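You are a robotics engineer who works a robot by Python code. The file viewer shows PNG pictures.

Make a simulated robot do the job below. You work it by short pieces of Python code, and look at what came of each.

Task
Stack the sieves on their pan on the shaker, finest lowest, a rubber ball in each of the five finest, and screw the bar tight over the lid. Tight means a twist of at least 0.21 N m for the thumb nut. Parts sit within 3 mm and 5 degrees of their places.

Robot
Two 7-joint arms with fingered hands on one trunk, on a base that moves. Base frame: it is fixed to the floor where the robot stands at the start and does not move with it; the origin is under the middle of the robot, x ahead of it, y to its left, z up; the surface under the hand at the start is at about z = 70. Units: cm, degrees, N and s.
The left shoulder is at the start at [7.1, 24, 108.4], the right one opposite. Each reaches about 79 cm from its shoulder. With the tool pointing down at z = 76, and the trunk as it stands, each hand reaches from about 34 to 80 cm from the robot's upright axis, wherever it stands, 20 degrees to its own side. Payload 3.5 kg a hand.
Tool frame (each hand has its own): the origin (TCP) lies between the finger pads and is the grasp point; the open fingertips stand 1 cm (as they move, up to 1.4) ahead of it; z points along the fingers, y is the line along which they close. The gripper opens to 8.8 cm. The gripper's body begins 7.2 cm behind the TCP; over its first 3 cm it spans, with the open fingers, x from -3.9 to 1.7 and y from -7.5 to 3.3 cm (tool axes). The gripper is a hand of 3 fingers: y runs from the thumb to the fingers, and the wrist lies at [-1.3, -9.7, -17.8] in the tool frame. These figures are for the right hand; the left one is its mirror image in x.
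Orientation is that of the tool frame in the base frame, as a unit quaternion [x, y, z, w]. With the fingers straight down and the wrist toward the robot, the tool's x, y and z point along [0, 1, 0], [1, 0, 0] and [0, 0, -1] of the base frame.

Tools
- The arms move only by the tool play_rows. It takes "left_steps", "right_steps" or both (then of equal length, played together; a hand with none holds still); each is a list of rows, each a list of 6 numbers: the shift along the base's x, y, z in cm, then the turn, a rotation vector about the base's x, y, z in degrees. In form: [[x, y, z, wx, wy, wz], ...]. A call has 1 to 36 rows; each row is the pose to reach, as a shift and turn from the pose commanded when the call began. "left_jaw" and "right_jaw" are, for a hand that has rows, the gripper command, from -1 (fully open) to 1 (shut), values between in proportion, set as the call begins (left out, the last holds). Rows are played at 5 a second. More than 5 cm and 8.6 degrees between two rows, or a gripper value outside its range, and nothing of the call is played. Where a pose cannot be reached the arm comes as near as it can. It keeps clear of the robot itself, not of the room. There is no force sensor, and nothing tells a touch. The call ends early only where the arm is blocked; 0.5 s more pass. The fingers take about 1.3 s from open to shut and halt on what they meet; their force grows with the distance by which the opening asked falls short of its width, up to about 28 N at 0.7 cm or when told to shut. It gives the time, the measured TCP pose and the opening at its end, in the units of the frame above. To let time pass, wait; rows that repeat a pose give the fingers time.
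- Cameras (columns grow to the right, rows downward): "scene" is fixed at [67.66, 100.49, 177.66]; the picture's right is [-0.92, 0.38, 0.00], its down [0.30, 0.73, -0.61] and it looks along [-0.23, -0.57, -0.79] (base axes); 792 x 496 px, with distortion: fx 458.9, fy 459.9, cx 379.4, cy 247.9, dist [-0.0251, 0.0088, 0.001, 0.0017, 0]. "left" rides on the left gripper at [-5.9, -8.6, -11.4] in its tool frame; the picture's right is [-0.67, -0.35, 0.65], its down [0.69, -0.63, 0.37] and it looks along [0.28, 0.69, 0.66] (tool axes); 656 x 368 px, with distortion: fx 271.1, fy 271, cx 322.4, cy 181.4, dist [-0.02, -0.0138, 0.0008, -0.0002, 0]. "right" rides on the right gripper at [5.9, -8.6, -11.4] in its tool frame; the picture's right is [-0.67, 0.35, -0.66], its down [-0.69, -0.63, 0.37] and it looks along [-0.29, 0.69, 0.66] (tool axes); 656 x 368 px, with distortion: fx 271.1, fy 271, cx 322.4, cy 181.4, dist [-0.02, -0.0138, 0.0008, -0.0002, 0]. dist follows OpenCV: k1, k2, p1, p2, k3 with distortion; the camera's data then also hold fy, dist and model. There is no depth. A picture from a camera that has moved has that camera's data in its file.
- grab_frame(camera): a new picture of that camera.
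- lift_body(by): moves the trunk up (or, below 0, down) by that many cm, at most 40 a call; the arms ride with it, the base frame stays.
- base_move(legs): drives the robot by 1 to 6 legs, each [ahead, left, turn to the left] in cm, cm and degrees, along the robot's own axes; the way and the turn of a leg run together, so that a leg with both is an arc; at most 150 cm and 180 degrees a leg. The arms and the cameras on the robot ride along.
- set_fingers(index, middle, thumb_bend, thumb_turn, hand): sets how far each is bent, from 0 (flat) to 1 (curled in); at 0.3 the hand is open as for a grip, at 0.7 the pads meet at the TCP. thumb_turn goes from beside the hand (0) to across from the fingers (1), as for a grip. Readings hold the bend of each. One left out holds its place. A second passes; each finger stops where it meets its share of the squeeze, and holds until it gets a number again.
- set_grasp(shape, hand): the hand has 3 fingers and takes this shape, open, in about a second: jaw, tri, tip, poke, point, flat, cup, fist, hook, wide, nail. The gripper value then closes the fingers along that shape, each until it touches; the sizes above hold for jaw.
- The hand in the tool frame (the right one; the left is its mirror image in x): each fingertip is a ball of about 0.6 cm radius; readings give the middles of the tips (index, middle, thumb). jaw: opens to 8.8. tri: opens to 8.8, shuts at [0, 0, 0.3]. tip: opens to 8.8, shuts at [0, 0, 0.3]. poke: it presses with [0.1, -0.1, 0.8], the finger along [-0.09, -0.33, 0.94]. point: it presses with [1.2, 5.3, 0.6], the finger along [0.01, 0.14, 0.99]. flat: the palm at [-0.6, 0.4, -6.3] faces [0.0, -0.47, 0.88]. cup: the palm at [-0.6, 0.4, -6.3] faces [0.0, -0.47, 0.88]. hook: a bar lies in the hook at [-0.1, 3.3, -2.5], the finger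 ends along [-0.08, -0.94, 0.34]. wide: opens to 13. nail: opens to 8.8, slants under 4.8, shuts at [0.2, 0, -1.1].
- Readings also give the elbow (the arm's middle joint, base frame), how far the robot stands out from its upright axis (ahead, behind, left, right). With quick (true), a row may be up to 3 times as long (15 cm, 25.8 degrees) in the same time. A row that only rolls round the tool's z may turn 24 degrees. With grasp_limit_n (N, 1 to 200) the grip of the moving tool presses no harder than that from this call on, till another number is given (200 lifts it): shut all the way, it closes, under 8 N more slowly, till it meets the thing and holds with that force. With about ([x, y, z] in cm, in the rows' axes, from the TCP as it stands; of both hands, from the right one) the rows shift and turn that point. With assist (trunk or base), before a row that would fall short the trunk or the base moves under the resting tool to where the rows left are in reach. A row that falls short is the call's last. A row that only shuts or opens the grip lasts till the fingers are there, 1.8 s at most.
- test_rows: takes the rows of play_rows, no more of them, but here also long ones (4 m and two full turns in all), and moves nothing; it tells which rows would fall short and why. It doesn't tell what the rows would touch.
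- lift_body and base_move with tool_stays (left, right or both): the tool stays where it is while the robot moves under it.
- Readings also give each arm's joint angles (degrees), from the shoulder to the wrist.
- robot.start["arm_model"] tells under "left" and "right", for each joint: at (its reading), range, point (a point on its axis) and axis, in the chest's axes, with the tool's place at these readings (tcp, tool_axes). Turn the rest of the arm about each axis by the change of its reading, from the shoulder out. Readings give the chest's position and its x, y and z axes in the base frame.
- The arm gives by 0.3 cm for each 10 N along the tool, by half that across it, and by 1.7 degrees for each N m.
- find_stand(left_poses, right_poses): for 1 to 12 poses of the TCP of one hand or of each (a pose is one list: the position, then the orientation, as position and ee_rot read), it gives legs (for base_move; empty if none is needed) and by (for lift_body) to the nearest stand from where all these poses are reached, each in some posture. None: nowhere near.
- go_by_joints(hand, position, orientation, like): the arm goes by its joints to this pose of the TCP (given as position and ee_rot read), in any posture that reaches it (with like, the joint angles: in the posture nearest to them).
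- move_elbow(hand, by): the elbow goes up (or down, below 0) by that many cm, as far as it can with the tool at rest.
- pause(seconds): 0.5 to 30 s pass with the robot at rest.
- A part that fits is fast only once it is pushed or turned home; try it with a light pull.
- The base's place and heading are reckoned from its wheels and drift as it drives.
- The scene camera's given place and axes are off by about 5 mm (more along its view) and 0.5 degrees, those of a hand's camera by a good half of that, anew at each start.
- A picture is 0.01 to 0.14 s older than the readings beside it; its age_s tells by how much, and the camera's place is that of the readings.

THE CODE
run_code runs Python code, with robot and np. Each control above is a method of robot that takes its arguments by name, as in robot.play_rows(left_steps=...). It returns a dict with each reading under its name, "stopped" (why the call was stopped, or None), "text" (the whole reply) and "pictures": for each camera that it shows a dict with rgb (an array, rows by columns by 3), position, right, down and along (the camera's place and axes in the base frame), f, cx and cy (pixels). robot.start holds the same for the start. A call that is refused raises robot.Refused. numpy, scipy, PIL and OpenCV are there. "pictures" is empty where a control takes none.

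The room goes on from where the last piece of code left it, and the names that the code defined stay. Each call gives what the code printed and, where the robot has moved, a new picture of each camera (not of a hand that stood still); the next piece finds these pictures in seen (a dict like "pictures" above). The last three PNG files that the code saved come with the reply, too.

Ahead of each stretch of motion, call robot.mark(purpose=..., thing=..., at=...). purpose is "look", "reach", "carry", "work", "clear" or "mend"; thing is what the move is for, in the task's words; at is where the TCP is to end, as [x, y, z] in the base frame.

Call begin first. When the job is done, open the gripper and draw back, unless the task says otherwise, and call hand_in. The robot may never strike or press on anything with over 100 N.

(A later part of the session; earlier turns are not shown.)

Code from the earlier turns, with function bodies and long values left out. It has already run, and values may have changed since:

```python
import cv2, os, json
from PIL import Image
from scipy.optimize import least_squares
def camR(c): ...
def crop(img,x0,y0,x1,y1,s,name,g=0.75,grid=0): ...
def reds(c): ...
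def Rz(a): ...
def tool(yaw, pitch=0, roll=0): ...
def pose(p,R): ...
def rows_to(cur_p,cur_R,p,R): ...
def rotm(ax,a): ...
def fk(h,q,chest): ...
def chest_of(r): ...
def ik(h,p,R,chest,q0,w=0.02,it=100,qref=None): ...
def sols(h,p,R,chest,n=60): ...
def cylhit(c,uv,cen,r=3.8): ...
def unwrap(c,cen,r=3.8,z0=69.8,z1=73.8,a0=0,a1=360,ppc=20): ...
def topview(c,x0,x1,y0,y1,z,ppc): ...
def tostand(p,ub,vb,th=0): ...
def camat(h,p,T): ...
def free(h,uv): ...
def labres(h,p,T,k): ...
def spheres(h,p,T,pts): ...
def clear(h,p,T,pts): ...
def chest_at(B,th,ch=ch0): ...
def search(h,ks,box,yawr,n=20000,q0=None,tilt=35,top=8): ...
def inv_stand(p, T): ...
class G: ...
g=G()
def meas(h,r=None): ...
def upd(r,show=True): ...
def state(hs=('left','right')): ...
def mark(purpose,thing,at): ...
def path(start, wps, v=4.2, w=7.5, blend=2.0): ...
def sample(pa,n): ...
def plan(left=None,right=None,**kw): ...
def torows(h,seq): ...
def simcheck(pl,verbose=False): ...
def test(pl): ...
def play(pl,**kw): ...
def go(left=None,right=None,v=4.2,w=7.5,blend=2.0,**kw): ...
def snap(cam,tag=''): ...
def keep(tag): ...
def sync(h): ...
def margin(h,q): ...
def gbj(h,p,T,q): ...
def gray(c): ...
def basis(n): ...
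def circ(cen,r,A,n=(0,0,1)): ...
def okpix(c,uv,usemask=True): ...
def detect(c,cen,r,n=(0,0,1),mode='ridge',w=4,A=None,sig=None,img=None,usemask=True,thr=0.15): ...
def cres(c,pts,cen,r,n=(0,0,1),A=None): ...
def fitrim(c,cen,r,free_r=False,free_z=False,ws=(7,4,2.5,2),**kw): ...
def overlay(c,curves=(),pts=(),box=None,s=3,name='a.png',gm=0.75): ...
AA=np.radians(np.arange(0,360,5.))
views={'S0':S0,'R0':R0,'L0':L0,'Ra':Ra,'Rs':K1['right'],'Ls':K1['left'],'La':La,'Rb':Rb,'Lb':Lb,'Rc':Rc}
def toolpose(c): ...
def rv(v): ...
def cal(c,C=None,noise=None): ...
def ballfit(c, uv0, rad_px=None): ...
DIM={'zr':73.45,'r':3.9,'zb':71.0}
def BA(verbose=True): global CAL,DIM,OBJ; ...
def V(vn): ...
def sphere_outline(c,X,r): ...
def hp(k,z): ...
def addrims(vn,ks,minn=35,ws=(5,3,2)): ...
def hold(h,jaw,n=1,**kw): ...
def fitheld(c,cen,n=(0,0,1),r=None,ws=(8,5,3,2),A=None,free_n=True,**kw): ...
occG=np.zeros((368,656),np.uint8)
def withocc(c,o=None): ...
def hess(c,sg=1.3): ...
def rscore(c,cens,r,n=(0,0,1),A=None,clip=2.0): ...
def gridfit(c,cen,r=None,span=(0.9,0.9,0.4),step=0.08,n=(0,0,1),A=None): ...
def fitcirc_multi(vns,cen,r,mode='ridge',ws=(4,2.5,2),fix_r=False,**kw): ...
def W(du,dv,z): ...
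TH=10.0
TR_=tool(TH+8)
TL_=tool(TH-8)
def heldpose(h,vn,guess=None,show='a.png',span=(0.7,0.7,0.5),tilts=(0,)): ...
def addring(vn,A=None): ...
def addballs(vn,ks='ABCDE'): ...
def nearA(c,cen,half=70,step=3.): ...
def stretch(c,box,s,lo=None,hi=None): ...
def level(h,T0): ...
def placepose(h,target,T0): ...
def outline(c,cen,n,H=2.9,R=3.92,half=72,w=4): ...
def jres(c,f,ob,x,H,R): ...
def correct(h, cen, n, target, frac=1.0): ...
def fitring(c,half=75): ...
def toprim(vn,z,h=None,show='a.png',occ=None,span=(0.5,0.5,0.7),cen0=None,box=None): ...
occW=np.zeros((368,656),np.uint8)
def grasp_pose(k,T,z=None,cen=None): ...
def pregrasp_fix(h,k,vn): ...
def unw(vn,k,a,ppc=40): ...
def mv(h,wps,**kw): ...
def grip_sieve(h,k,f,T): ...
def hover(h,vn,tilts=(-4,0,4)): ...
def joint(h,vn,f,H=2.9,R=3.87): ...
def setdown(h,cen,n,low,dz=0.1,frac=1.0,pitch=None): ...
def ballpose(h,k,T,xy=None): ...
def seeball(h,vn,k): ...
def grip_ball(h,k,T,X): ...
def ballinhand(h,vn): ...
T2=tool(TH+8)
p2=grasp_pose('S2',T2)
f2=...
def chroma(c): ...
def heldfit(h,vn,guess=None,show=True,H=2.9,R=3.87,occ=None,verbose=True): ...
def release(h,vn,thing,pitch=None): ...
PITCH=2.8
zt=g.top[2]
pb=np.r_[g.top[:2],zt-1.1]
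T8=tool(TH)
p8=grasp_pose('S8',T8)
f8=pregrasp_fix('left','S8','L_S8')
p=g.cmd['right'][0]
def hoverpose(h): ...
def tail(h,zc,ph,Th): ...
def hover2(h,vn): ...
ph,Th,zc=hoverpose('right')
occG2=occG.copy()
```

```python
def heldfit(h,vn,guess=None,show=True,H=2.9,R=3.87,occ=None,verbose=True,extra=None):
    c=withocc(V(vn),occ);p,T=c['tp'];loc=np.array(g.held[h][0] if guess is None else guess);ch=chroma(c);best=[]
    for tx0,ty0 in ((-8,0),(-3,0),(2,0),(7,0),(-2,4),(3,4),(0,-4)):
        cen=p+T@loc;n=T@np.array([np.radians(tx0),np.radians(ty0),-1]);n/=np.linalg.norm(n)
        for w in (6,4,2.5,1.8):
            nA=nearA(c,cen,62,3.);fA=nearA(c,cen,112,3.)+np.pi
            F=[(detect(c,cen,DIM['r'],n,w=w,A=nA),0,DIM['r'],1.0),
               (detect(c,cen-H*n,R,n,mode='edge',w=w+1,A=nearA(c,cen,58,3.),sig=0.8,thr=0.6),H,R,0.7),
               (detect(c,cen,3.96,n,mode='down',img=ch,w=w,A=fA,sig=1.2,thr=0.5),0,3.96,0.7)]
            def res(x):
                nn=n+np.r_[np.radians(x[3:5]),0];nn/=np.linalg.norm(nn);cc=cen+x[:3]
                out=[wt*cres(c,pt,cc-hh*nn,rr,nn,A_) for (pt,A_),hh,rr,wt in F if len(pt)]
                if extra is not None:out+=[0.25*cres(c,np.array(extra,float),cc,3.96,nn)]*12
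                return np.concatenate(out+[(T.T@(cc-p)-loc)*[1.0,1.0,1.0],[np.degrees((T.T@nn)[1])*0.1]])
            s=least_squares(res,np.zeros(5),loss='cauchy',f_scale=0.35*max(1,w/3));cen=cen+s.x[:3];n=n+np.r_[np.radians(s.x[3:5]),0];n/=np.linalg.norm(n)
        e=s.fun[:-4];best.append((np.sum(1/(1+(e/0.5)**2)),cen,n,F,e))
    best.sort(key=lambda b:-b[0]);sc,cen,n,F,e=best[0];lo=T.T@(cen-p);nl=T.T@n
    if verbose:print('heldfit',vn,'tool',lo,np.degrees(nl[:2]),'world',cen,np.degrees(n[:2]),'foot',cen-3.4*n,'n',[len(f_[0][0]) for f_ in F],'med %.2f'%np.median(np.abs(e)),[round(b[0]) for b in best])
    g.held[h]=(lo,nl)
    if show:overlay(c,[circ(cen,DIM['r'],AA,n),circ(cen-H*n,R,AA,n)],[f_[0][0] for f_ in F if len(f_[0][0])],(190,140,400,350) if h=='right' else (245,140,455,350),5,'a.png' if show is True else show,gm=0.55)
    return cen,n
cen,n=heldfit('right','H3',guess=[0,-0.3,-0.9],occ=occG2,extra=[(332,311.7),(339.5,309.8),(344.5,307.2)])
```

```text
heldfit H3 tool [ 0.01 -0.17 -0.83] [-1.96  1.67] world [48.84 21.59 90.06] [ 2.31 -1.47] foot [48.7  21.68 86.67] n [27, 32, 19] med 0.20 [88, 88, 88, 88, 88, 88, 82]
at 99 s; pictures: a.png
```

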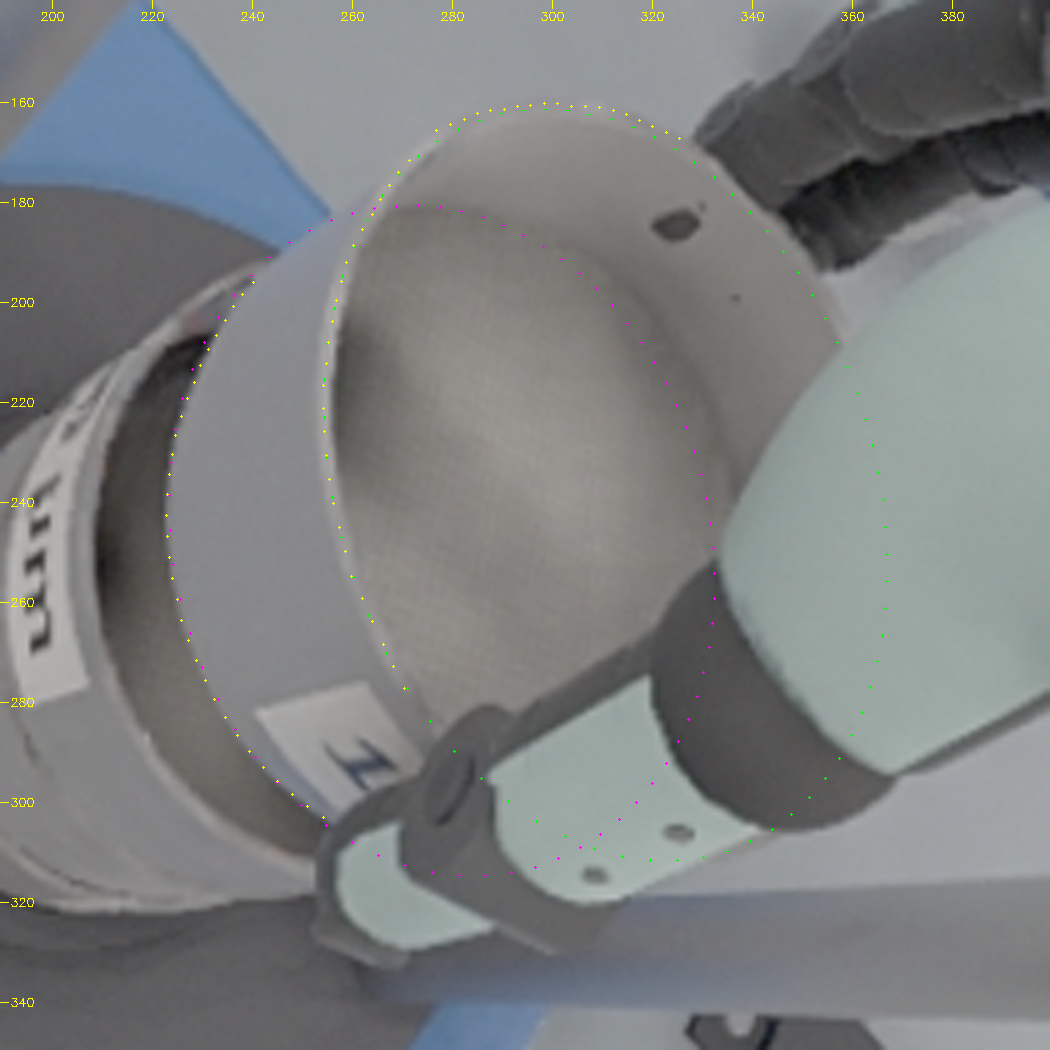

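```python
p,T=setdown('right',cen,n,np.array([48.52,21.64,0]))
views['D3']=snap('right','down');cen,n=heldfit('right','D3',occ=occG2);print(cen-g.top)
```

```text
right [48.62 21.91 87.24] w 7.24 q [  83.   36.  -68.  112.   76. -111.  118.] elb [ 42. -11. 103.]  err [0.05 0.14 0.15] [-0.11  0.34  0.39]
t 100.7 chest [2.54, 13.37, 109.32] base [-0.84, 12.51, 10.9]
heldfit D3 tool [-0.08  0.35  0.05] [-8.47  1.9 ] world [48.97 21.85 87.18] [ 2.54 -5.91] foot [48.82 22.2  83.8 ] n [30, 33, 13] med 0.22 [51, 51, 51, 51, 50, 36, 34]
[0.41 0.21 2.1 ]
at 101 s; pictures: scene, right, a.png
```

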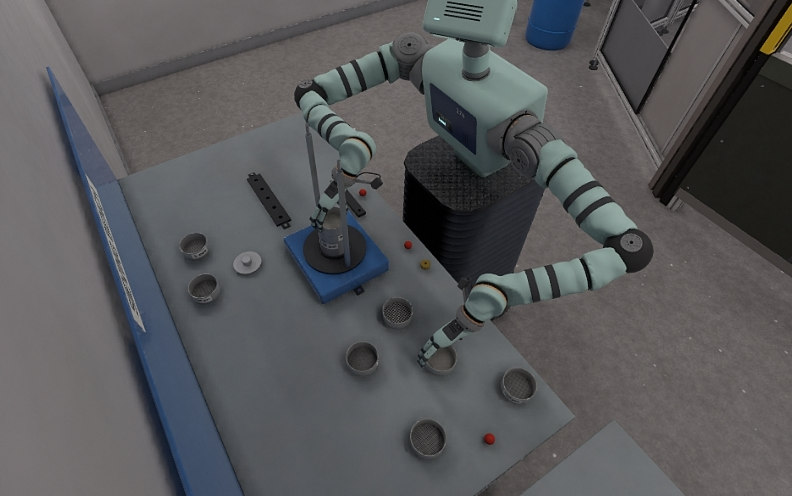

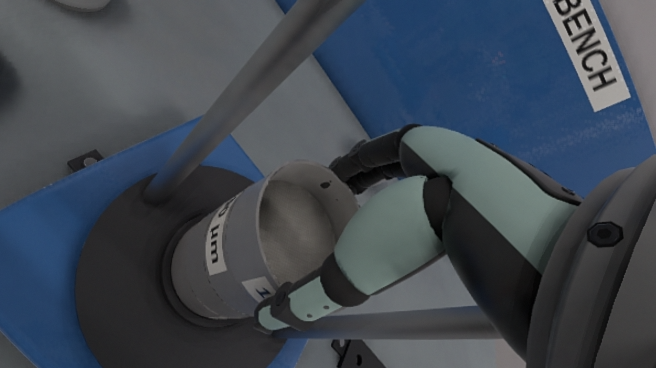

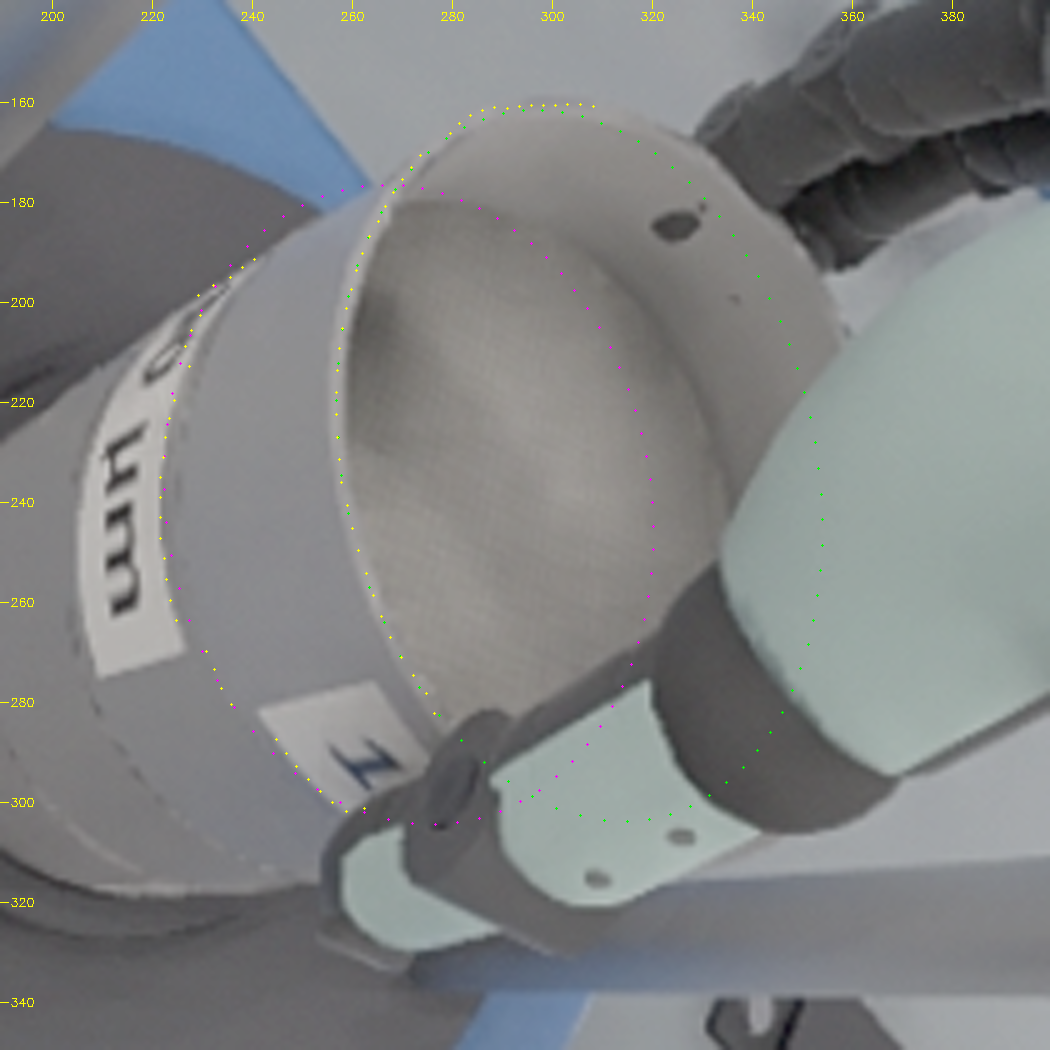

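```python
def rimcheck(h,vn,z,occ=occW,show='a.png'):
    # rim only: near ridge + far colour edge; level and free fits
    c=withocc(V(vn),occ);ch=chroma(c);out=[]
    for free_ in (0,1):
        cen=np.r_[g.top[:2],z] if not out else out[0][0].copy();n=np.array([0,0,1.])
        if not out:cen,_=gridfit(c,cen,span=(0.4,0.4,0.5),A=nearA(c,cen,130,4.))
        for w in (4,2.5,1.8):
            F=[(detect(c,cen,DIM['r'],n,w=w,A=nearA(c,cen,70,3.)),DIM['r'],1.0),(detect(c,cen,3.96,n,mode='down',img=ch,w=w,A=nearA(c,cen,105,3.)+np.pi,sig=1.2,thr=0.5),3.96,0.7)]
            def res(x):
                nn=n+np.r_[np.radians(x[3:5]),0]*free_;nn/=np.linalg.norm(nn)
                return np.concatenate([wt*cres(c,pt,cen+x[:3],rr,nn,A_) for (pt,A_),rr,wt in F if len(pt)]+[x[3:5]*0.1])
            s=least_squares(res,np.zeros(5),loss='cauchy',f_scale=0.35);cen=cen+s.x[:3];n=n+np.r_[np.radians(s.x[3:5]),0]*free_;n/=np.linalg.norm(n)
        out.append((cen,n,np.median(np.abs(s.fun[:-2])),[len(f_[0][0]) for f_ in F]))
    print(vn,'level',out[0][0],'%.2f'%out[0][2],out[0][3],'| free',out[1][0],np.degrees(out[1][1][:2]),'%.2f'%out[1][2],'step',out[0][0]-g.top)
    if show:overlay(c,[circ(out[0][0],DIM['r'],AA)],[],(170,140,400,350) if h=='right' else (245,140,475,350),5,show,gm=0.55)
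    return out
def release(h,vn,thing,pitch=None):
    mark('clear',thing,g.cmd[h][0]+[0,0,4]);hold(h,-0.62)
    views[vn]=snap(h,vn);o=rimcheck(h,vn,g.top[2]+(pitch or PITCH))
    ok=abs(o[0][0][2]-g.top[2]-PITCH)<0.3 and np.degrees(np.hypot(*o[1][1][:2]))<2.5;print('ok',ok)
    return ok,o
g_=g.top.copy()
for vn,h,z in [('Rl','right',79.5),('E1','right',82.3),('E2','left',85.1)]:rimcheck(h,vn,z,show=None)
ok,o=release('right','E3','125 µm sieve')
```

```text
Rl level [48.47 21.55 79.51] 0.11 [37, 19] | free [48.5  21.55 79.47] [-0.07 -0.45] 0.12 step [-0.09 -0.09 -5.57]
E1 level [48.6  21.72 82.32] 0.17 [36, 20] | free [48.65 21.73 82.22] [ 0.21 -1.06] 0.14 step [ 0.04  0.07 -2.76]
E2 level [48.7  21.79 85.05] 0.13 [34, 31] | free [48.8  21.84 84.91] [-0.81  0.26] 0.14 step [ 0.14  0.15 -0.03]
right w 10.62 [[0.5, 5.78, -0.29], [-1.0, 5.8, -0.14], [-0.06, -5.91, -0.25]] [0.25, 0.24, 0.02, 1.0] t 102.4
E3 level [48.46 21.74 88.19] 0.14 [35, 16] | free [48.48 21.75 88.13] [ 0.42 -0.84] 0.10 step [-0.1   0.1   3.11]
ok False
at 102 s; pictures: scene, right, a.png
```

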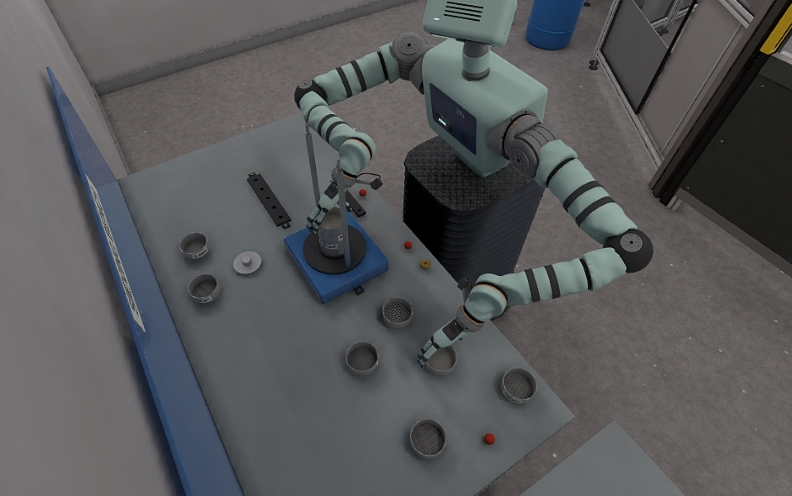

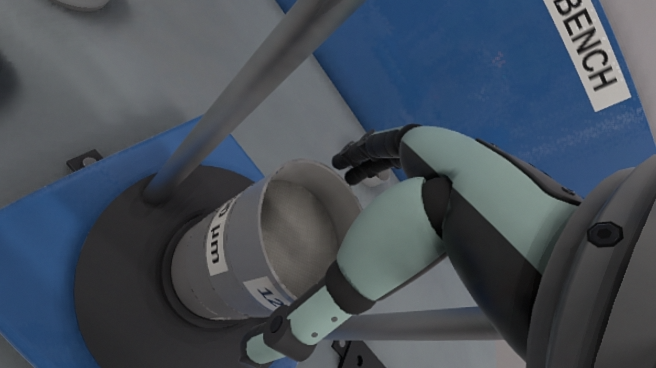

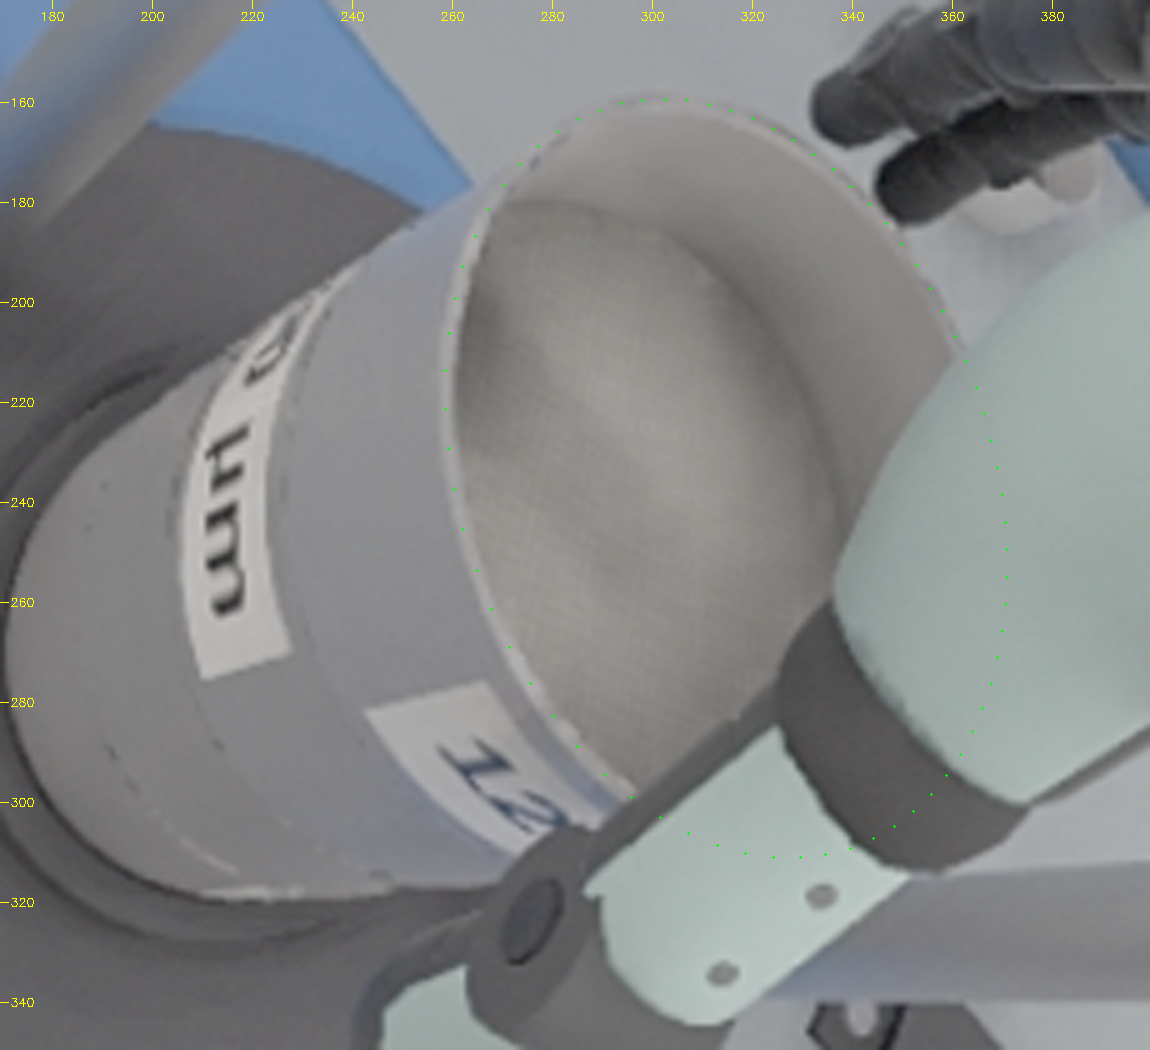

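```python
def stackside(vn,cen,z1,a=None,half=75,ppc=45,z0=75.5):
    c=V(vn);d=c['position']-np.r_[cen[:2],0];a=np.degrees(np.arctan2(d[1],d[0])) if a is None else a
    im=unwrap(c,cen,r=3.96,z0=z0,z1=z1,a0=a-half,a1=a+half,ppc=ppc).astype(float)
    lo,hi=np.percentile(im[im>0],[4,97]);im=np.ascontiguousarray(np.clip((im-lo)/(hi-lo)*235+10,0,255).astype(np.uint8))
    for z in np.arange(np.ceil(z0),z1,1.0):
        y=int((z1-z)*ppc);cv2.line(im,(0,y),(12,y),(255,255,0),1);cv2.putText(im,str(int(z)),(14,y+4),0,0.4,(255,255,0),1)
    return im
Image.fromarray(np.hstack([stackside('E3',[48.48,21.72],89,ppc=70),stackside('E2',[48.68,21.75],89,ppc=70)])).save('a.png')
```

```text
at 102 s; pictures: a.png
```

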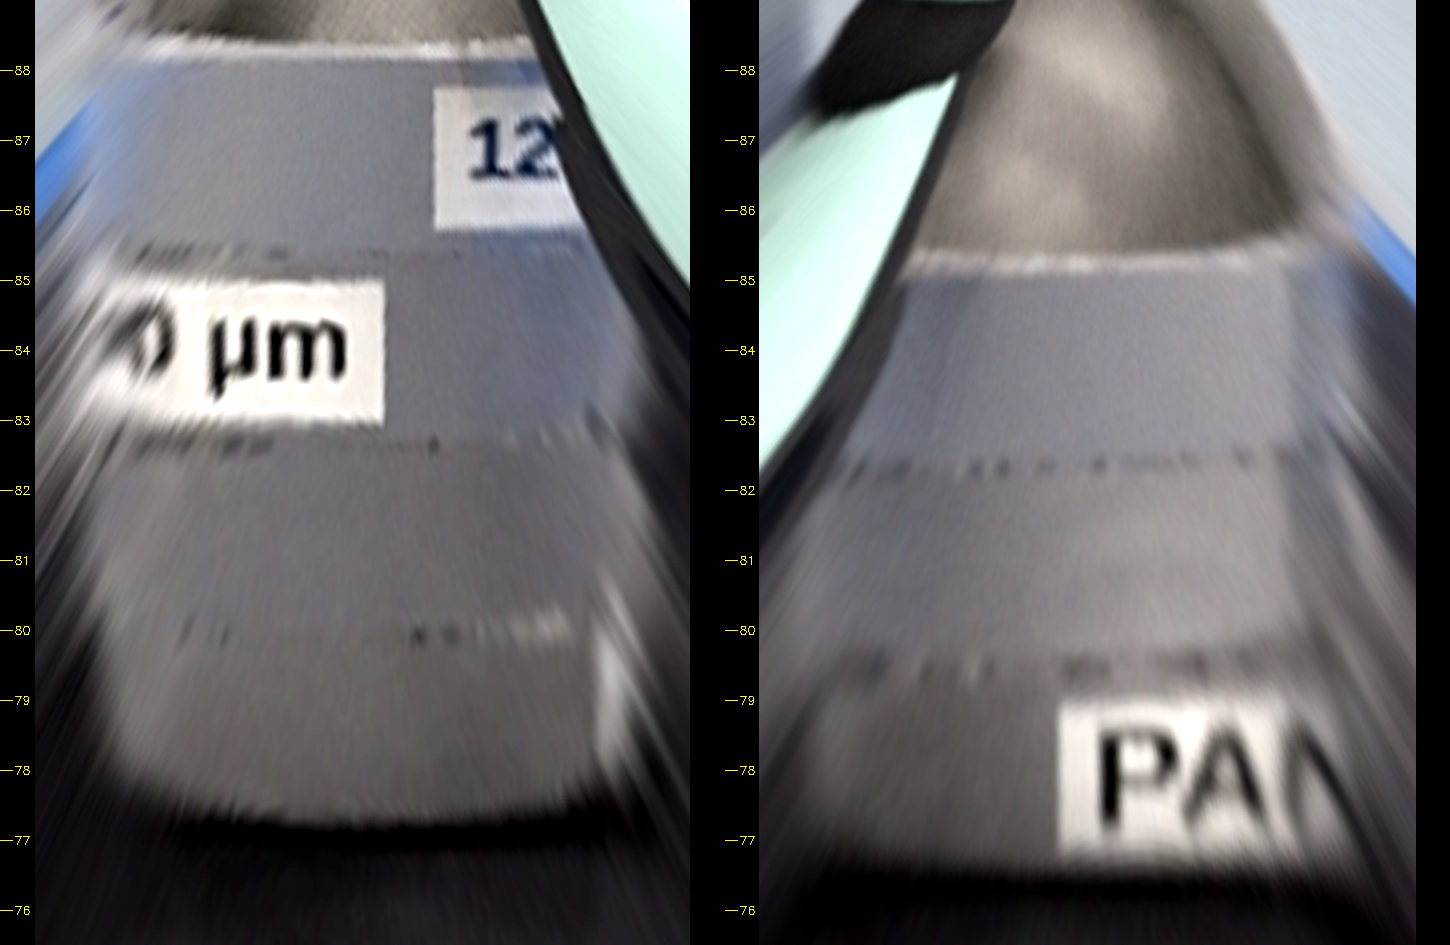

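```python
PITCH=2.83;g.top=np.array([48.56,21.7,88.02]);zt=g.top[2]
TC=tool(TH+72);pc=ballpose('right','C',TC);p0=g.cmd['right'][0]
mark('reach','rubber ball',pc)
mv('right',[(p0+[0,0,4],None,2.5),(W(-8,0,zt+3.3),TR_),(W(-12,1.5,zt+1),tool(TH+22)),(W(-17,5.5,82),tool(TH+52)),(pc+[0,0,7],TC,2.5)],v=3.8);state(['right'])
X=seeball('right','R_C','C')
```

```text
right rows 15 post clr 2.6@0 zmin 77.2 err 0.0 margin 11 q [ 69.  28. -78. 126.  59. -79.  64.] elb [ 39. -10.  95.]
right [27.19 25.93 78.53] w 10.51 q [ 69.  29. -78. 127.  59. -79.  64.] elb [ 39. -10.  95.]  err [-0.01  0.13  0.01] [-0.24 -0.1   0.32]
t 105.8 chest [2.62, 13.45, 109.36] base [-0.84, 12.51, 10.9]
C seen [27.2  25.73 71.19] expected [27.32 25.78] rad 1.17
at 106 s; pictures: scene, right
```

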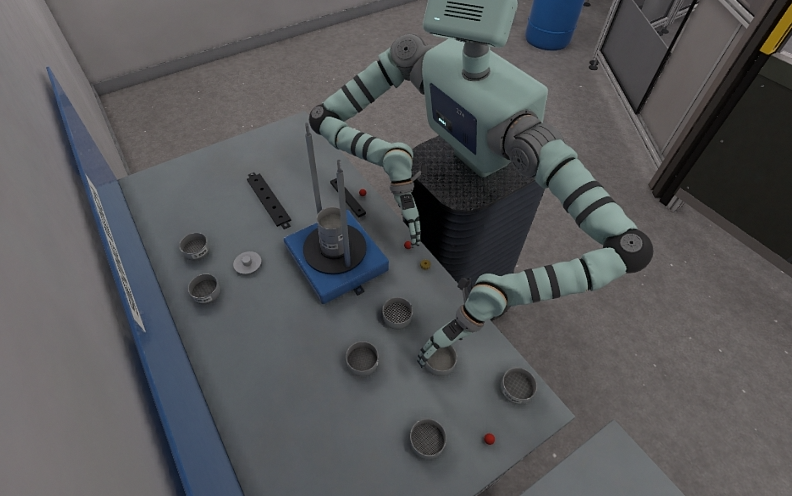

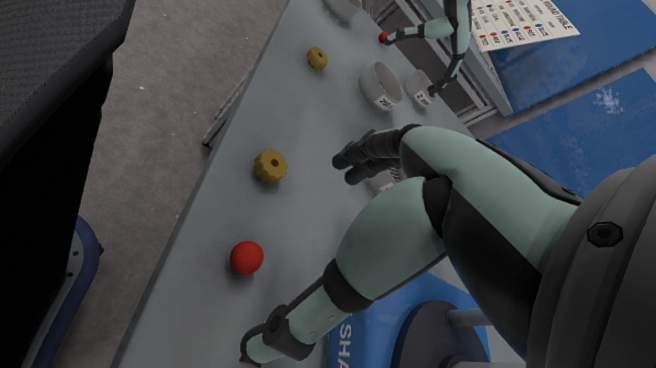

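```python
pc=grip_ball('right','C',TC,X);assert 1.1<g.last['right_width']<2.6
pb=np.r_[g.top[:2],zt-1.1]
mark('carry','rubber ball',pb)
mv('right',[(pc+[0,0,5],None,2.5),(W(-17,5.5,82),tool(TH+52)),(W(-11.5,1.5,zt+2),tool(TH+22)),(W(-6,0,zt+4.5),TR_),(pb+[0,0,5],TR_),(pb,TR_,1.5)],v=3.8);state(['right']);print(g.last['right_fingertips'])
b=ballinhand('right','B3')
if b[0]<12:
    mark('clear','rubber ball',pb+[0,0,5]);hold('right',0.46)
    mv('right',[(pb+[0,0,5],None,2.2),(W(-8,-1,zt+4),TR_),(W(-10.3,-6.5,zt+1),tool(TH+14))],v=3.8)
    views['B3b']=snap('right','ball in');print(reds(V('B3b')))
TB=tool(TH+95);pB=ballpose('right','B',TB)
pl=plan(right=[(W(-11.5,-11,84),tool(TH+40)),(W(-16,-16,80),tool(TH+75)),(pB+[0,0,5.5],TB,2.5)],v=3.8);simcheck(pl,True);print(test(pl))
```

```text
4.86 [[0.52, 2.88, 0.36], [-0.99, 3.06, 0.33], [0.0, -3.36, 0.23]]
right w 1.7 [[0.64, 1.1, 0.33], [-0.9, 1.34, 0.28], [0.05, -1.84, 0.26]] [0.65, 0.63, 0.6, 1.0] t 109.4
right [27.21 25.81 71.57] w 1.7 q [ 61.  27. -83. 119.  47. -70.  57.] elb [ 36. -11.  91.]  err [0.07 0.04 0.05] [-0.24 -0.1   0.2 ]
t 109.4 chest [2.62, 13.44, 109.35] base [-0.84, 12.51, 10.9]
right rows 18 post clr 2.1@17 zmin 70.8 err 0.0 margin 11 q [  77.   34.  -62.  111.   75. -113.  114.] elb [ 42. -11. 101.]
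right [48.66 21.68 86.94] w 1.66 q [  80.   35.  -64.  112.   76. -111.  115.] elb [ 42. -11. 102.]  err [ 0.1  -0.02  0.02] [ 0.09 -0.07  0.14]
t 113.3 chest [2.64, 13.43, 109.36] base [-0.84, 12.51, 10.9]
[[0.56, 1.08, 0.3], [-0.98, 1.31, 0.34], [-0.02, -1.78, 0.25]]
ball px [311.95 234.52] 1049 expected [307.21 234.  ]
right w 3.48 [[0.46, 2.1, 0.26], [-0.93, 2.27, 0.27], [-0.01, -2.22, 0.23]] [0.57, 0.55, 0.55, 1.0] t 115.6
right rows 9 post clr 2.1@0 zmin 86.0 err 0.0 margin 4 q [  77.   50.  -64.  140.   84. -119.  127.] elb [ 41. -19. 104.]
[(array([317.78, 104.41]), np.int32(403))]
[39.6 13.1 88.7] [  75.   50.  -63.  141.   82. -117.  123.] [ 40. -19. 103.] [ 3.2 87.4] 0.0
[39.5 12.1 87.6] [  69.   53.  -60.  142.   77. -111.  112.] [ 39. -22. 101.] [ 3.4 86.3] 0.0
[39.4 10.8 86.2] [  63.   57.  -57.  143.   71. -100.   96.] [ 37. -24. 100.] [ 3.9 84.9] 0.0
[39.2  9.5 84.8] [ 58.  61. -55. 142.  68. -89.  82.] [ 35. -27. 100.] [ 4.6 83.5] 0.0
[38.8  8.2 83.7] [ 54.  66. -54. 142.  67. -79.  68.] [ 34. -29. 100.] [ 5.7 82.4] 0.0
[38.1  7.  82.7] [ 51.  70. -54. 142.  68. -69.  55.] [ 32. -31. 101.] [ 7.1 81.4] 0.0
[37.3  5.8 81.9] [ 49.  73. -54. 141.  70. -61.  41.] [ 31. -32. 102.] [ 8.7 80.6] 0.0
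[36.5  4.6 81. ] [ 48.  76. -56. 140.  75. -54.  26.] [ 30. -33. 103.] [10.4 79.7] 0.0
[35.7  3.4 80.1] [ 47.  79. -58. 139.  81. -50.  11.] [ 29. -34. 104.] [12.2 78.8] 0.0
[34.5  2.3 79.2] [ 47.  81. -60. 138.  87. -47.  -2.] [ 29. -34. 105.] [14.2 77.9] 0.0
[33.1  1.2 78.1] [ 46.  82. -61. 137.  93. -46. -16.] [ 28. -34. 105.] [16.5 76.8] 0.0
[32.1  0.5 77.3] [ 45.  82. -63. 136.  97. -47. -24.] [ 28. -35. 105.] [18. 76.] 0.0
[31.7  0.2 77. ] [ 45.  82. -63. 136.  98. -47. -27.] [ 28. -35. 105.] [18.4 75.7] 0.0
right rows 13 post clr 3.2@0 zmin 75.7 err 0.0 margin 1 q [ 45.  82. -63. 136.  98. -47. -27.] elb [ 28. -35. 105.]
True
at 118 s; pictures: scene, right
```

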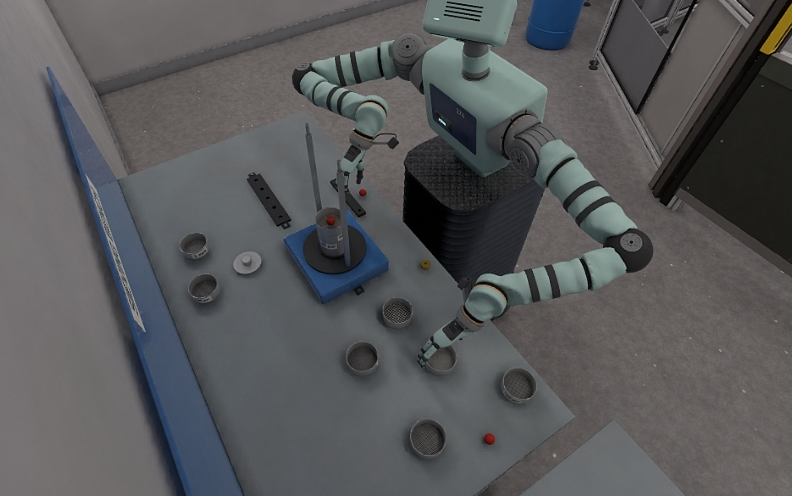

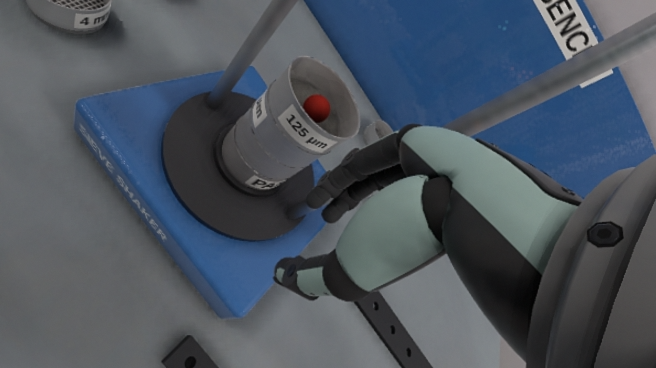

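```python
mark('reach','rubber ball',pB)
mv('right',[(W(-11.3,-9,83),tool(TH+38)),(W(-15,-14.5,79),tool(TH+75)),(pB+[0,0,5.5],TB,2.5)],v=3.8,jaw=0.25)
XB=seeball('right','R_B','B')
mark('reach','250 µm sieve',p8)
p=grip_sieve('left','S8',f8,T8);assert 7.1<g.last['left_width']<8.6
ph,Th,zc=hoverpose('left')
mark('carry','250 µm sieve',ph-[0,0,2.2])
mv('left',[(p+[0,0,4],None,2.2),(W(-4.5,35,81.5),T8),(W(-4,23,83),TL_),(W(-9,14,85),tool(TH-14)),(W(-10.4,8,zc-5),tool(TH-12))]+tail('left',zc,ph,Th),v=3.8);state(['left'])
def hover2(h,vn,occ=None):
    views[vn]=snap(h,vn);tips=np.array(g.last[h+'_fingertips'])
    gy=np.mean(tips[:2,1])-4.4;cen,n=heldfit(h,vn,guess=[0,gy,-0.88],occ=occ);c=withocc(V(vn))
    A=nearA(c,g.top,66,3.);pts,A_=detect(c,g.top,DIM['r'],w=4,A=A)
    s=least_squares(lambda x:np.r_[cres(c,pts,g.top+np.r_[x,0],DIM['r'],A=A_),x*3],[0,0],loss='cauchy',f_scale=0.3)
    low=g.top+np.r_[s.x,0];print('below',low,'shift',s.x,(np.abs(s.fun[:-2])<0.7).sum(),len(pts),'tips',tips.tolist(),'gy',gy)
    return cen,n,0.6*low+0.4*g.top
cen,n,low=hover2('left','H4')
```

```text
right rows 13 post clr 3.2@0 zmin 75.7 err 0.0 margin 3 q [ 48.  83. -67. 136.  98. -45. -27.] elb [ 29. -35. 106.]
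B seen [31.78  0.31 71.19] expected [31.86  0.28] rad 1.17
left w 7.82 [[-0.52, 4.28, 0.39], [0.83, 4.11, 0.34], [0.01, -5.13, 0.03]] [0.37, 0.38, 0.0, 0.98] t 123.9
left rows 20 post clr 2.1@19 zmin 71.8 err 0.0 margin 3 q [  75.   28.  -47.  111.   83. -129.  113.] elb [30. 48. 99.]
left [48.79 21.74 92.43] w 7.77 q [  77.   30.  -50.  112.   84. -128.  114.] elb [ 31.  48. 100.]  err [-0.07  0.03  0.28] [-0.32 -0.01 -0.06]
t 128.9 chest [2.76, 13.18, 109.3] base [-0.84, 12.51, 10.9]
heldfit H4 tool [-0.   -0.27 -0.73] [0.8  1.06] world [48.55 21.71 93.03] [0.98 1.12] foot [48.49 21.65 89.63] n [24, 31, 33] med 0.27 [60, 60, 60, 60, 60, 60, 60]
below [48.68 21.41 88.02] shift [ 0.12 -0.29] 23 33 tips [[-0.45, 4.09, 0.39], [0.91, 3.98, 0.28], [0.07, -4.98, 0.24]] gy -0.3650000000000002
at 129 s; pictures: scene, right, left, a.png
```

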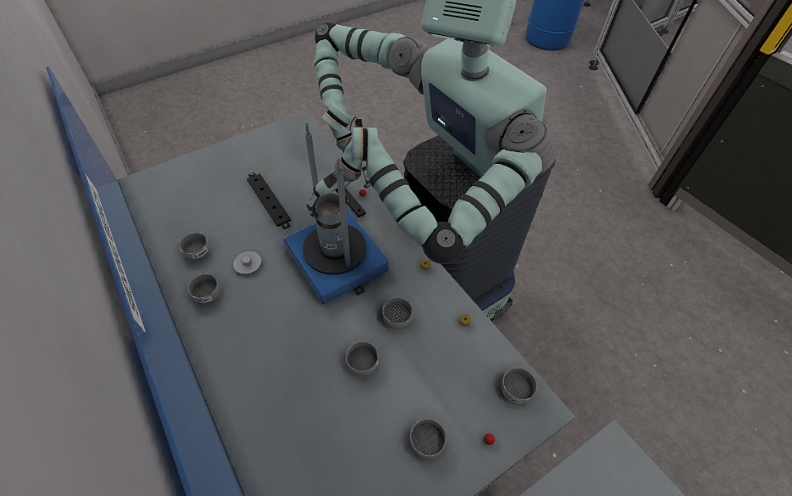

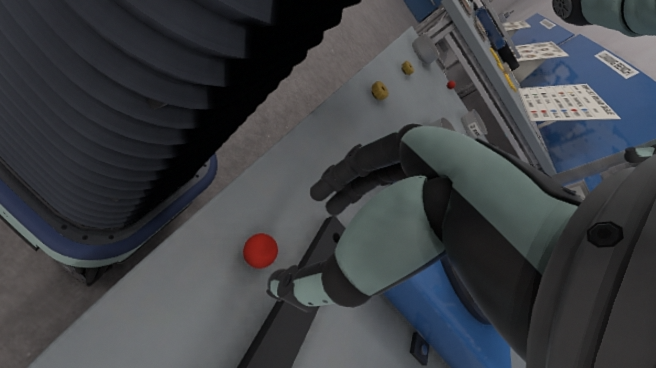

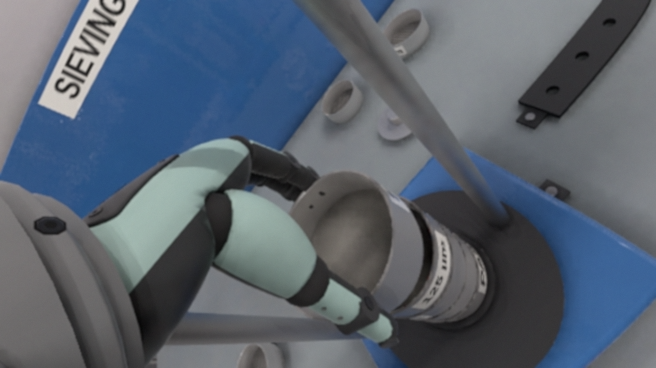

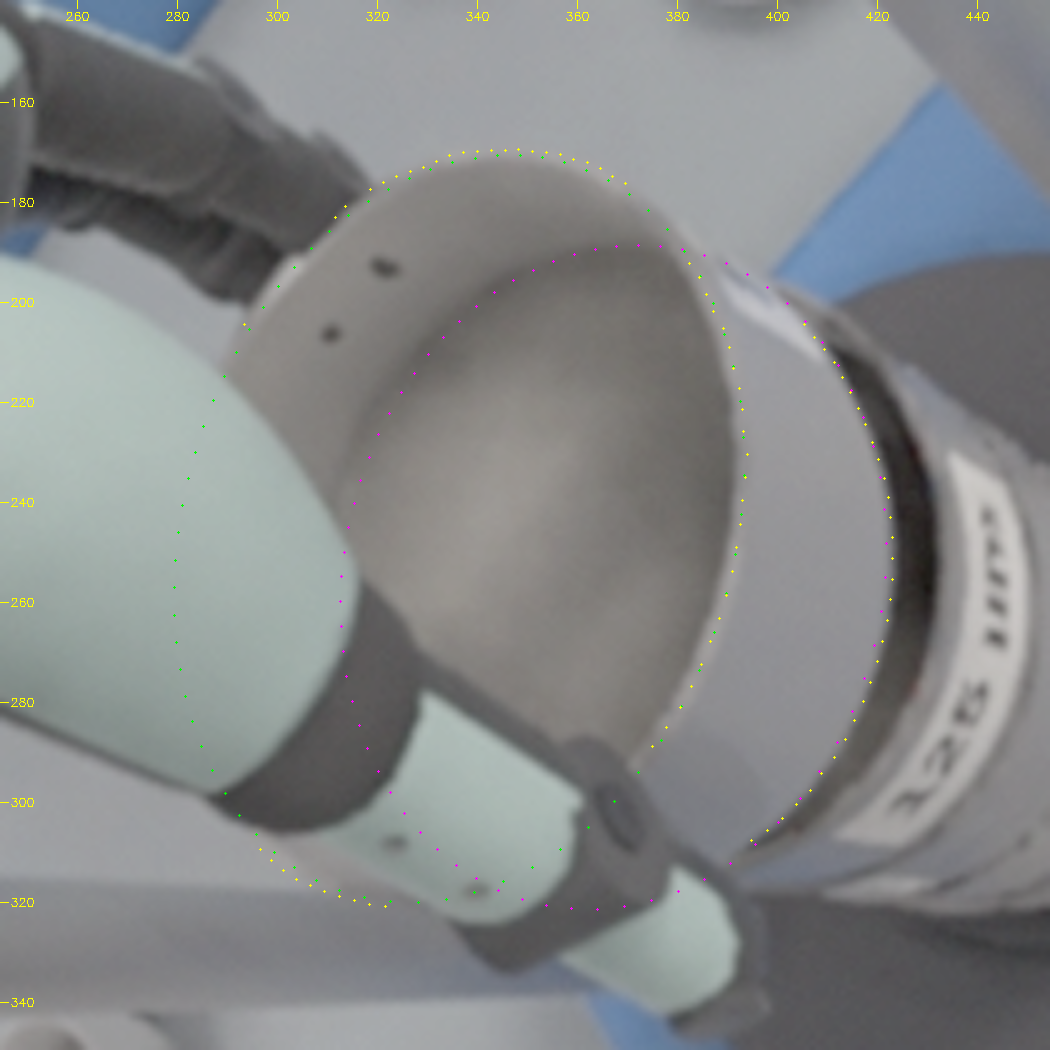

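```python
def lowrim(vn,top=None):
    c=withocc(V(vn));top=g.top if top is None else top;low=top.copy()
    for w in (5,2.5):
        pts,A_=detect(c,low,3.81,mode='up',w=w,A=nearA(c,low,55,3.),sig=0.8,thr=2.0)
        s=least_squares(lambda x:np.r_[cres(c,pts,top+np.r_[x,0],3.81,A=A_),x*5],[0,0],loss='cauchy',f_scale=0.3);low=top+np.r_[s.x,0]
    print(vn,'below',low,'shift',s.x,(np.abs(s.fun[:-2])<0.7).sum(),len(pts));return low
for vn,z in [('H1',79.5),('H2',82.33),('H3',85.17),('H4',88.02)]:lo=lowrim(vn,np.r_[g.top[:2],z])
def hover2(h,vn,occ=None):
    views[vn]=snap(h,vn);tips=np.array(g.last[h+'_fingertips'])
    gy=np.mean(tips[:2,1])-4.35;cen,n=heldfit(h,vn,guess=[0,gy,-0.85],occ=occ);print('tips',tips.tolist(),'gy %.2f'%gy)
    return cen,n,0.6*lowrim(vn)+0.4*g.top
low=0.6*lo+0.4*g.top
p,T=setdown('left',cen,n,low)
views['D4']=snap('left','down');o=rimcheck('left','D4',g.top[2]+PITCH,occ=occG)
```

```text
H1 below [48.62 21.58 79.5 ] shift [ 0.06 -0.12] 35 35
H2 below [48.72 21.63 82.33] shift [ 0.16 -0.07] 33 34
H3 below [48.76 21.71 85.17] shift [0.2  0.01] 36 36
H4 below [48.6  21.69 88.02] shift [ 0.04 -0.01] 10 25
left [48.69 21.78 90.23] w 7.77 q [  74.   28.  -51.  111.   79. -127.  112.] elb [30. 48. 98.]  err [-0.22  0.07  0.15] [-0.13  0.19 -0.05]
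t 130.2 chest [2.59, 13.21, 109.47] base [-0.84, 12.51, 10.9]
D4 level [48.6  21.8  90.89] 0.18 [26, 32] | free [48.63 21.81 90.88] [-0.15 -0.75] 0.15 step [0.04 0.1  2.87]
at 130 s; pictures: scene, left, a.png
```

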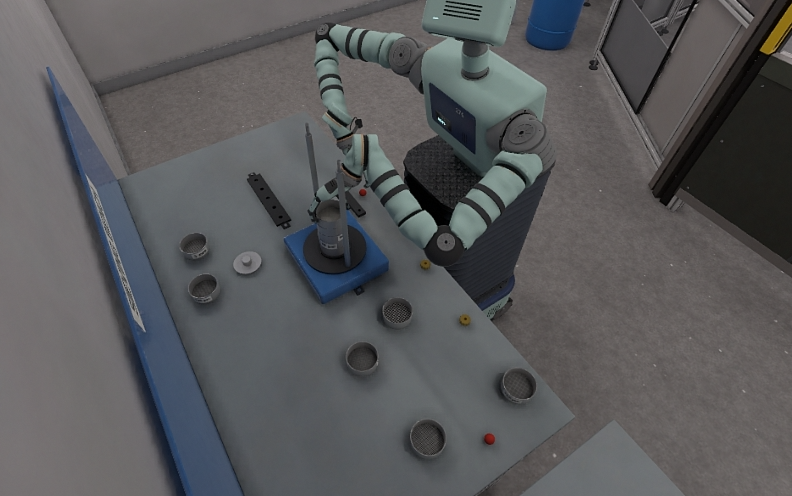

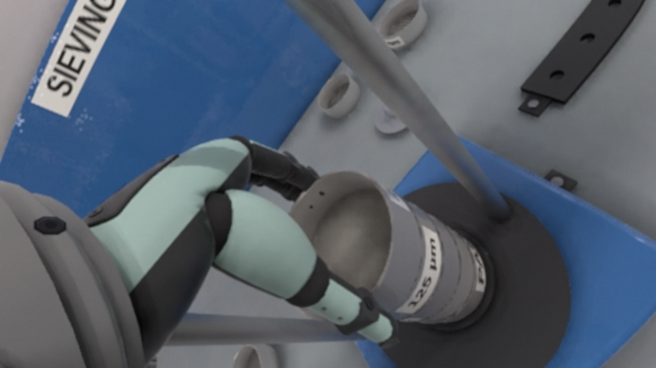

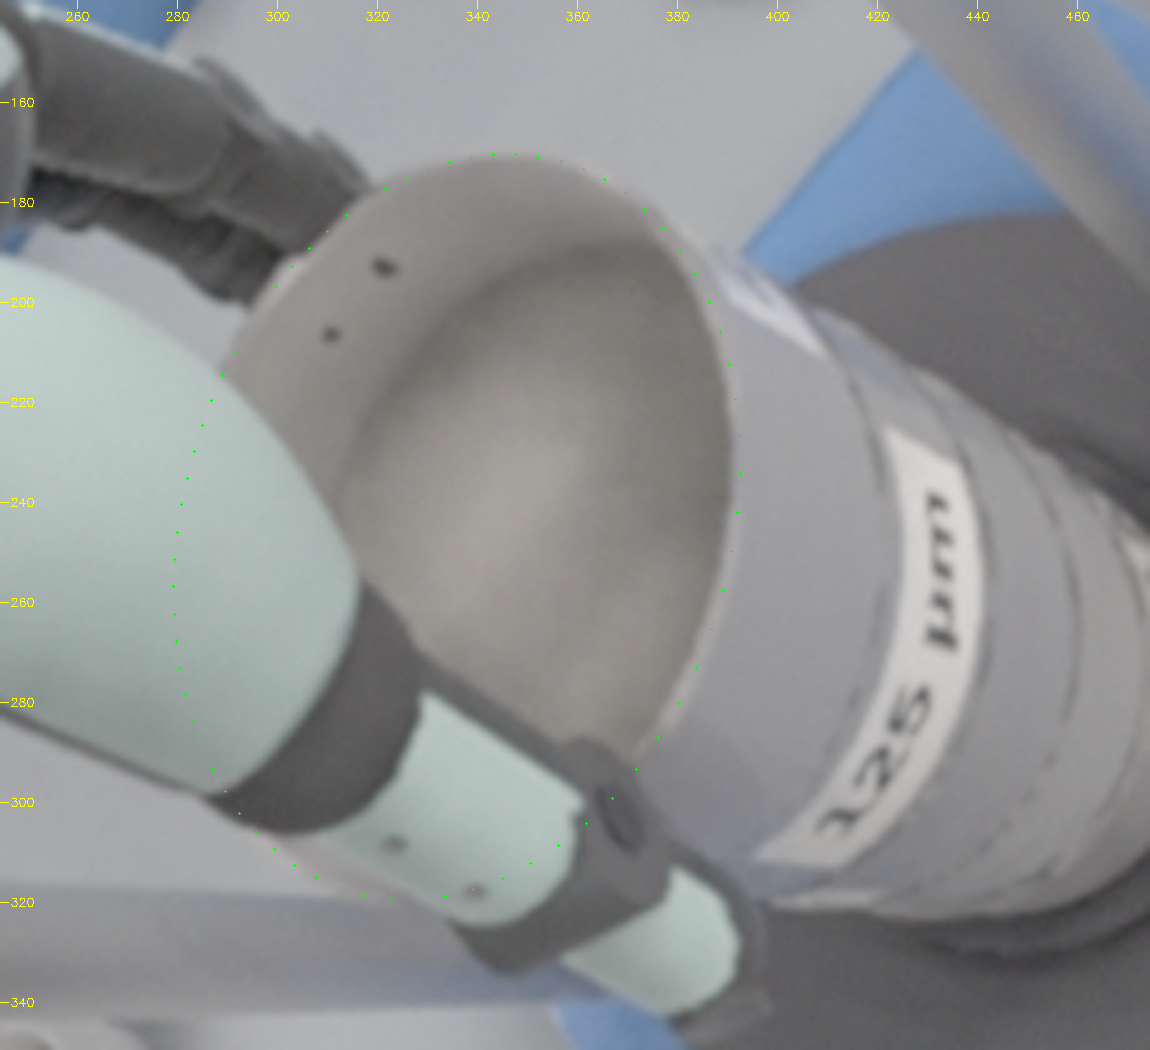

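```python
ok,o=release('left','E4','250 µm sieve')
assert ok
g.top=np.r_[0.7*g.top[:2]+0.3*o[0][0][:2],g.top[2]+PITCH];zt=g.top[2]
T7=tool(TH);p7=grasp_pose('S7',T7);p0=g.cmd['left'][0]
def leave(h,zt):
    s=-1 if h=='right' else 1;T=TR_ if h=='right' else TL_;p0=g.cmd[h][0]
    return [(np.r_[p0[:2],zt+3.3],None,2.5),(W(-8,s*0.5,zt+3.3),T),(W(-10.7,s*6,zt+0.5),tool(TH-s*12))]
mark('reach','355 µm sieve',p7)
mv('left',leave('left',zt)+[(W(-9.6,12,86),tool(TH-14)),(W(-2,21,83),TL_),(p7+[-1.5,-2,7],T7),(p7+[0,0,4.5],T7,2.5)],v=4)
f7=pregrasp_fix('left','S7','L_S7')
mark('reach','rubber ball',pB)
pB=grip_ball('right','B',TB,XB);assert 1.1<g.last['right_width']<2.6
pb=np.r_[g.top[:2],zt-1.1]
mark('carry','rubber ball',pb)
mv('right',[(pB+[0,0,4.5],None,2.5),(W(-15,-14.5,79),tool(TH+75)),(W(-11.3,-9,83.5),tool(TH+38)),(W(-10,-3.5,zt+2.5),tool(TH+14)),(W(-6,0,zt+4.5),TR_),(pb+[0,0,5],TR_),(pb,TR_,1.5)],v=3.8);state(['right']);print(g.last['right_fingertips'])
b=ballinhand('right','B4')
```

```text
left w 10.74 [[-0.48, 5.79, -0.26], [0.97, 5.8, -0.2], [-0.22, -6.0, -0.33]] [0.24, 0.25, 0.01, 1.0] t 131.7
E4 level [48.7  21.78 90.86] 0.14 [29, 32] | free [48.88 21.85 90.61] [-1.46  0.38] 0.16 step [0.14 0.08 2.84]
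ok True
left rows 18 post clr 2.4@0 zmin 75.9 err 0.0 margin 3 q [ 42.  51. -26.  89.  61. -75.  51.] elb [16. 60. 93.]
S7 seen [53.24 54.61 73.32] 69 0.23 expected [53.09 54.59 73.6 ]
4.77 [[0.52, 2.93, 0.45], [-0.91, 3.01, 0.41], [0.07, -3.12, 0.27]]
right w 1.55 [[0.43, 1.21, 0.46], [-0.85, 1.26, 0.4], [-0.02, -1.81, 0.28]] [0.64, 0.63, 0.6, 1.0] t 139.9
right [31.76  0.16 71.53] w 1.55 q [ 43.  77. -69. 130.  92. -42. -32.] elb [ 28. -34. 102.]  err [ 0.06 -0.1   0.01] [-0.04  0.34  0.06]
t 139.9 chest [2.61, 13.16, 109.28] base [-0.84, 12.51, 10.9]
right rows 21 post clr 2.1@17 zmin 70.8 err 0.0 margin 3 q [  83.   35.  -62.  111.   81. -114.  116.] elb [ 42. -11. 103.]
right [48.49 22.05 89.68] w 1.56 q [  84.   36.  -64.  112.   81. -113.  117.] elb [ 42. -11. 104.]  err [-0.11  0.33 -0.07] [ 0.07  0.09 -0.02]
t 144.4 chest [2.56, 13.31, 109.39] base [-0.84, 12.51, 10.9]
[[0.51, 1.01, 0.23], [-0.92, 1.3, 0.29], [-0.02, -1.81, 0.28]]
ball px [312.21 233.48] 1029 expected [307.21 234.  ]
at 144 s; pictures: scene, right, left, a.png
```

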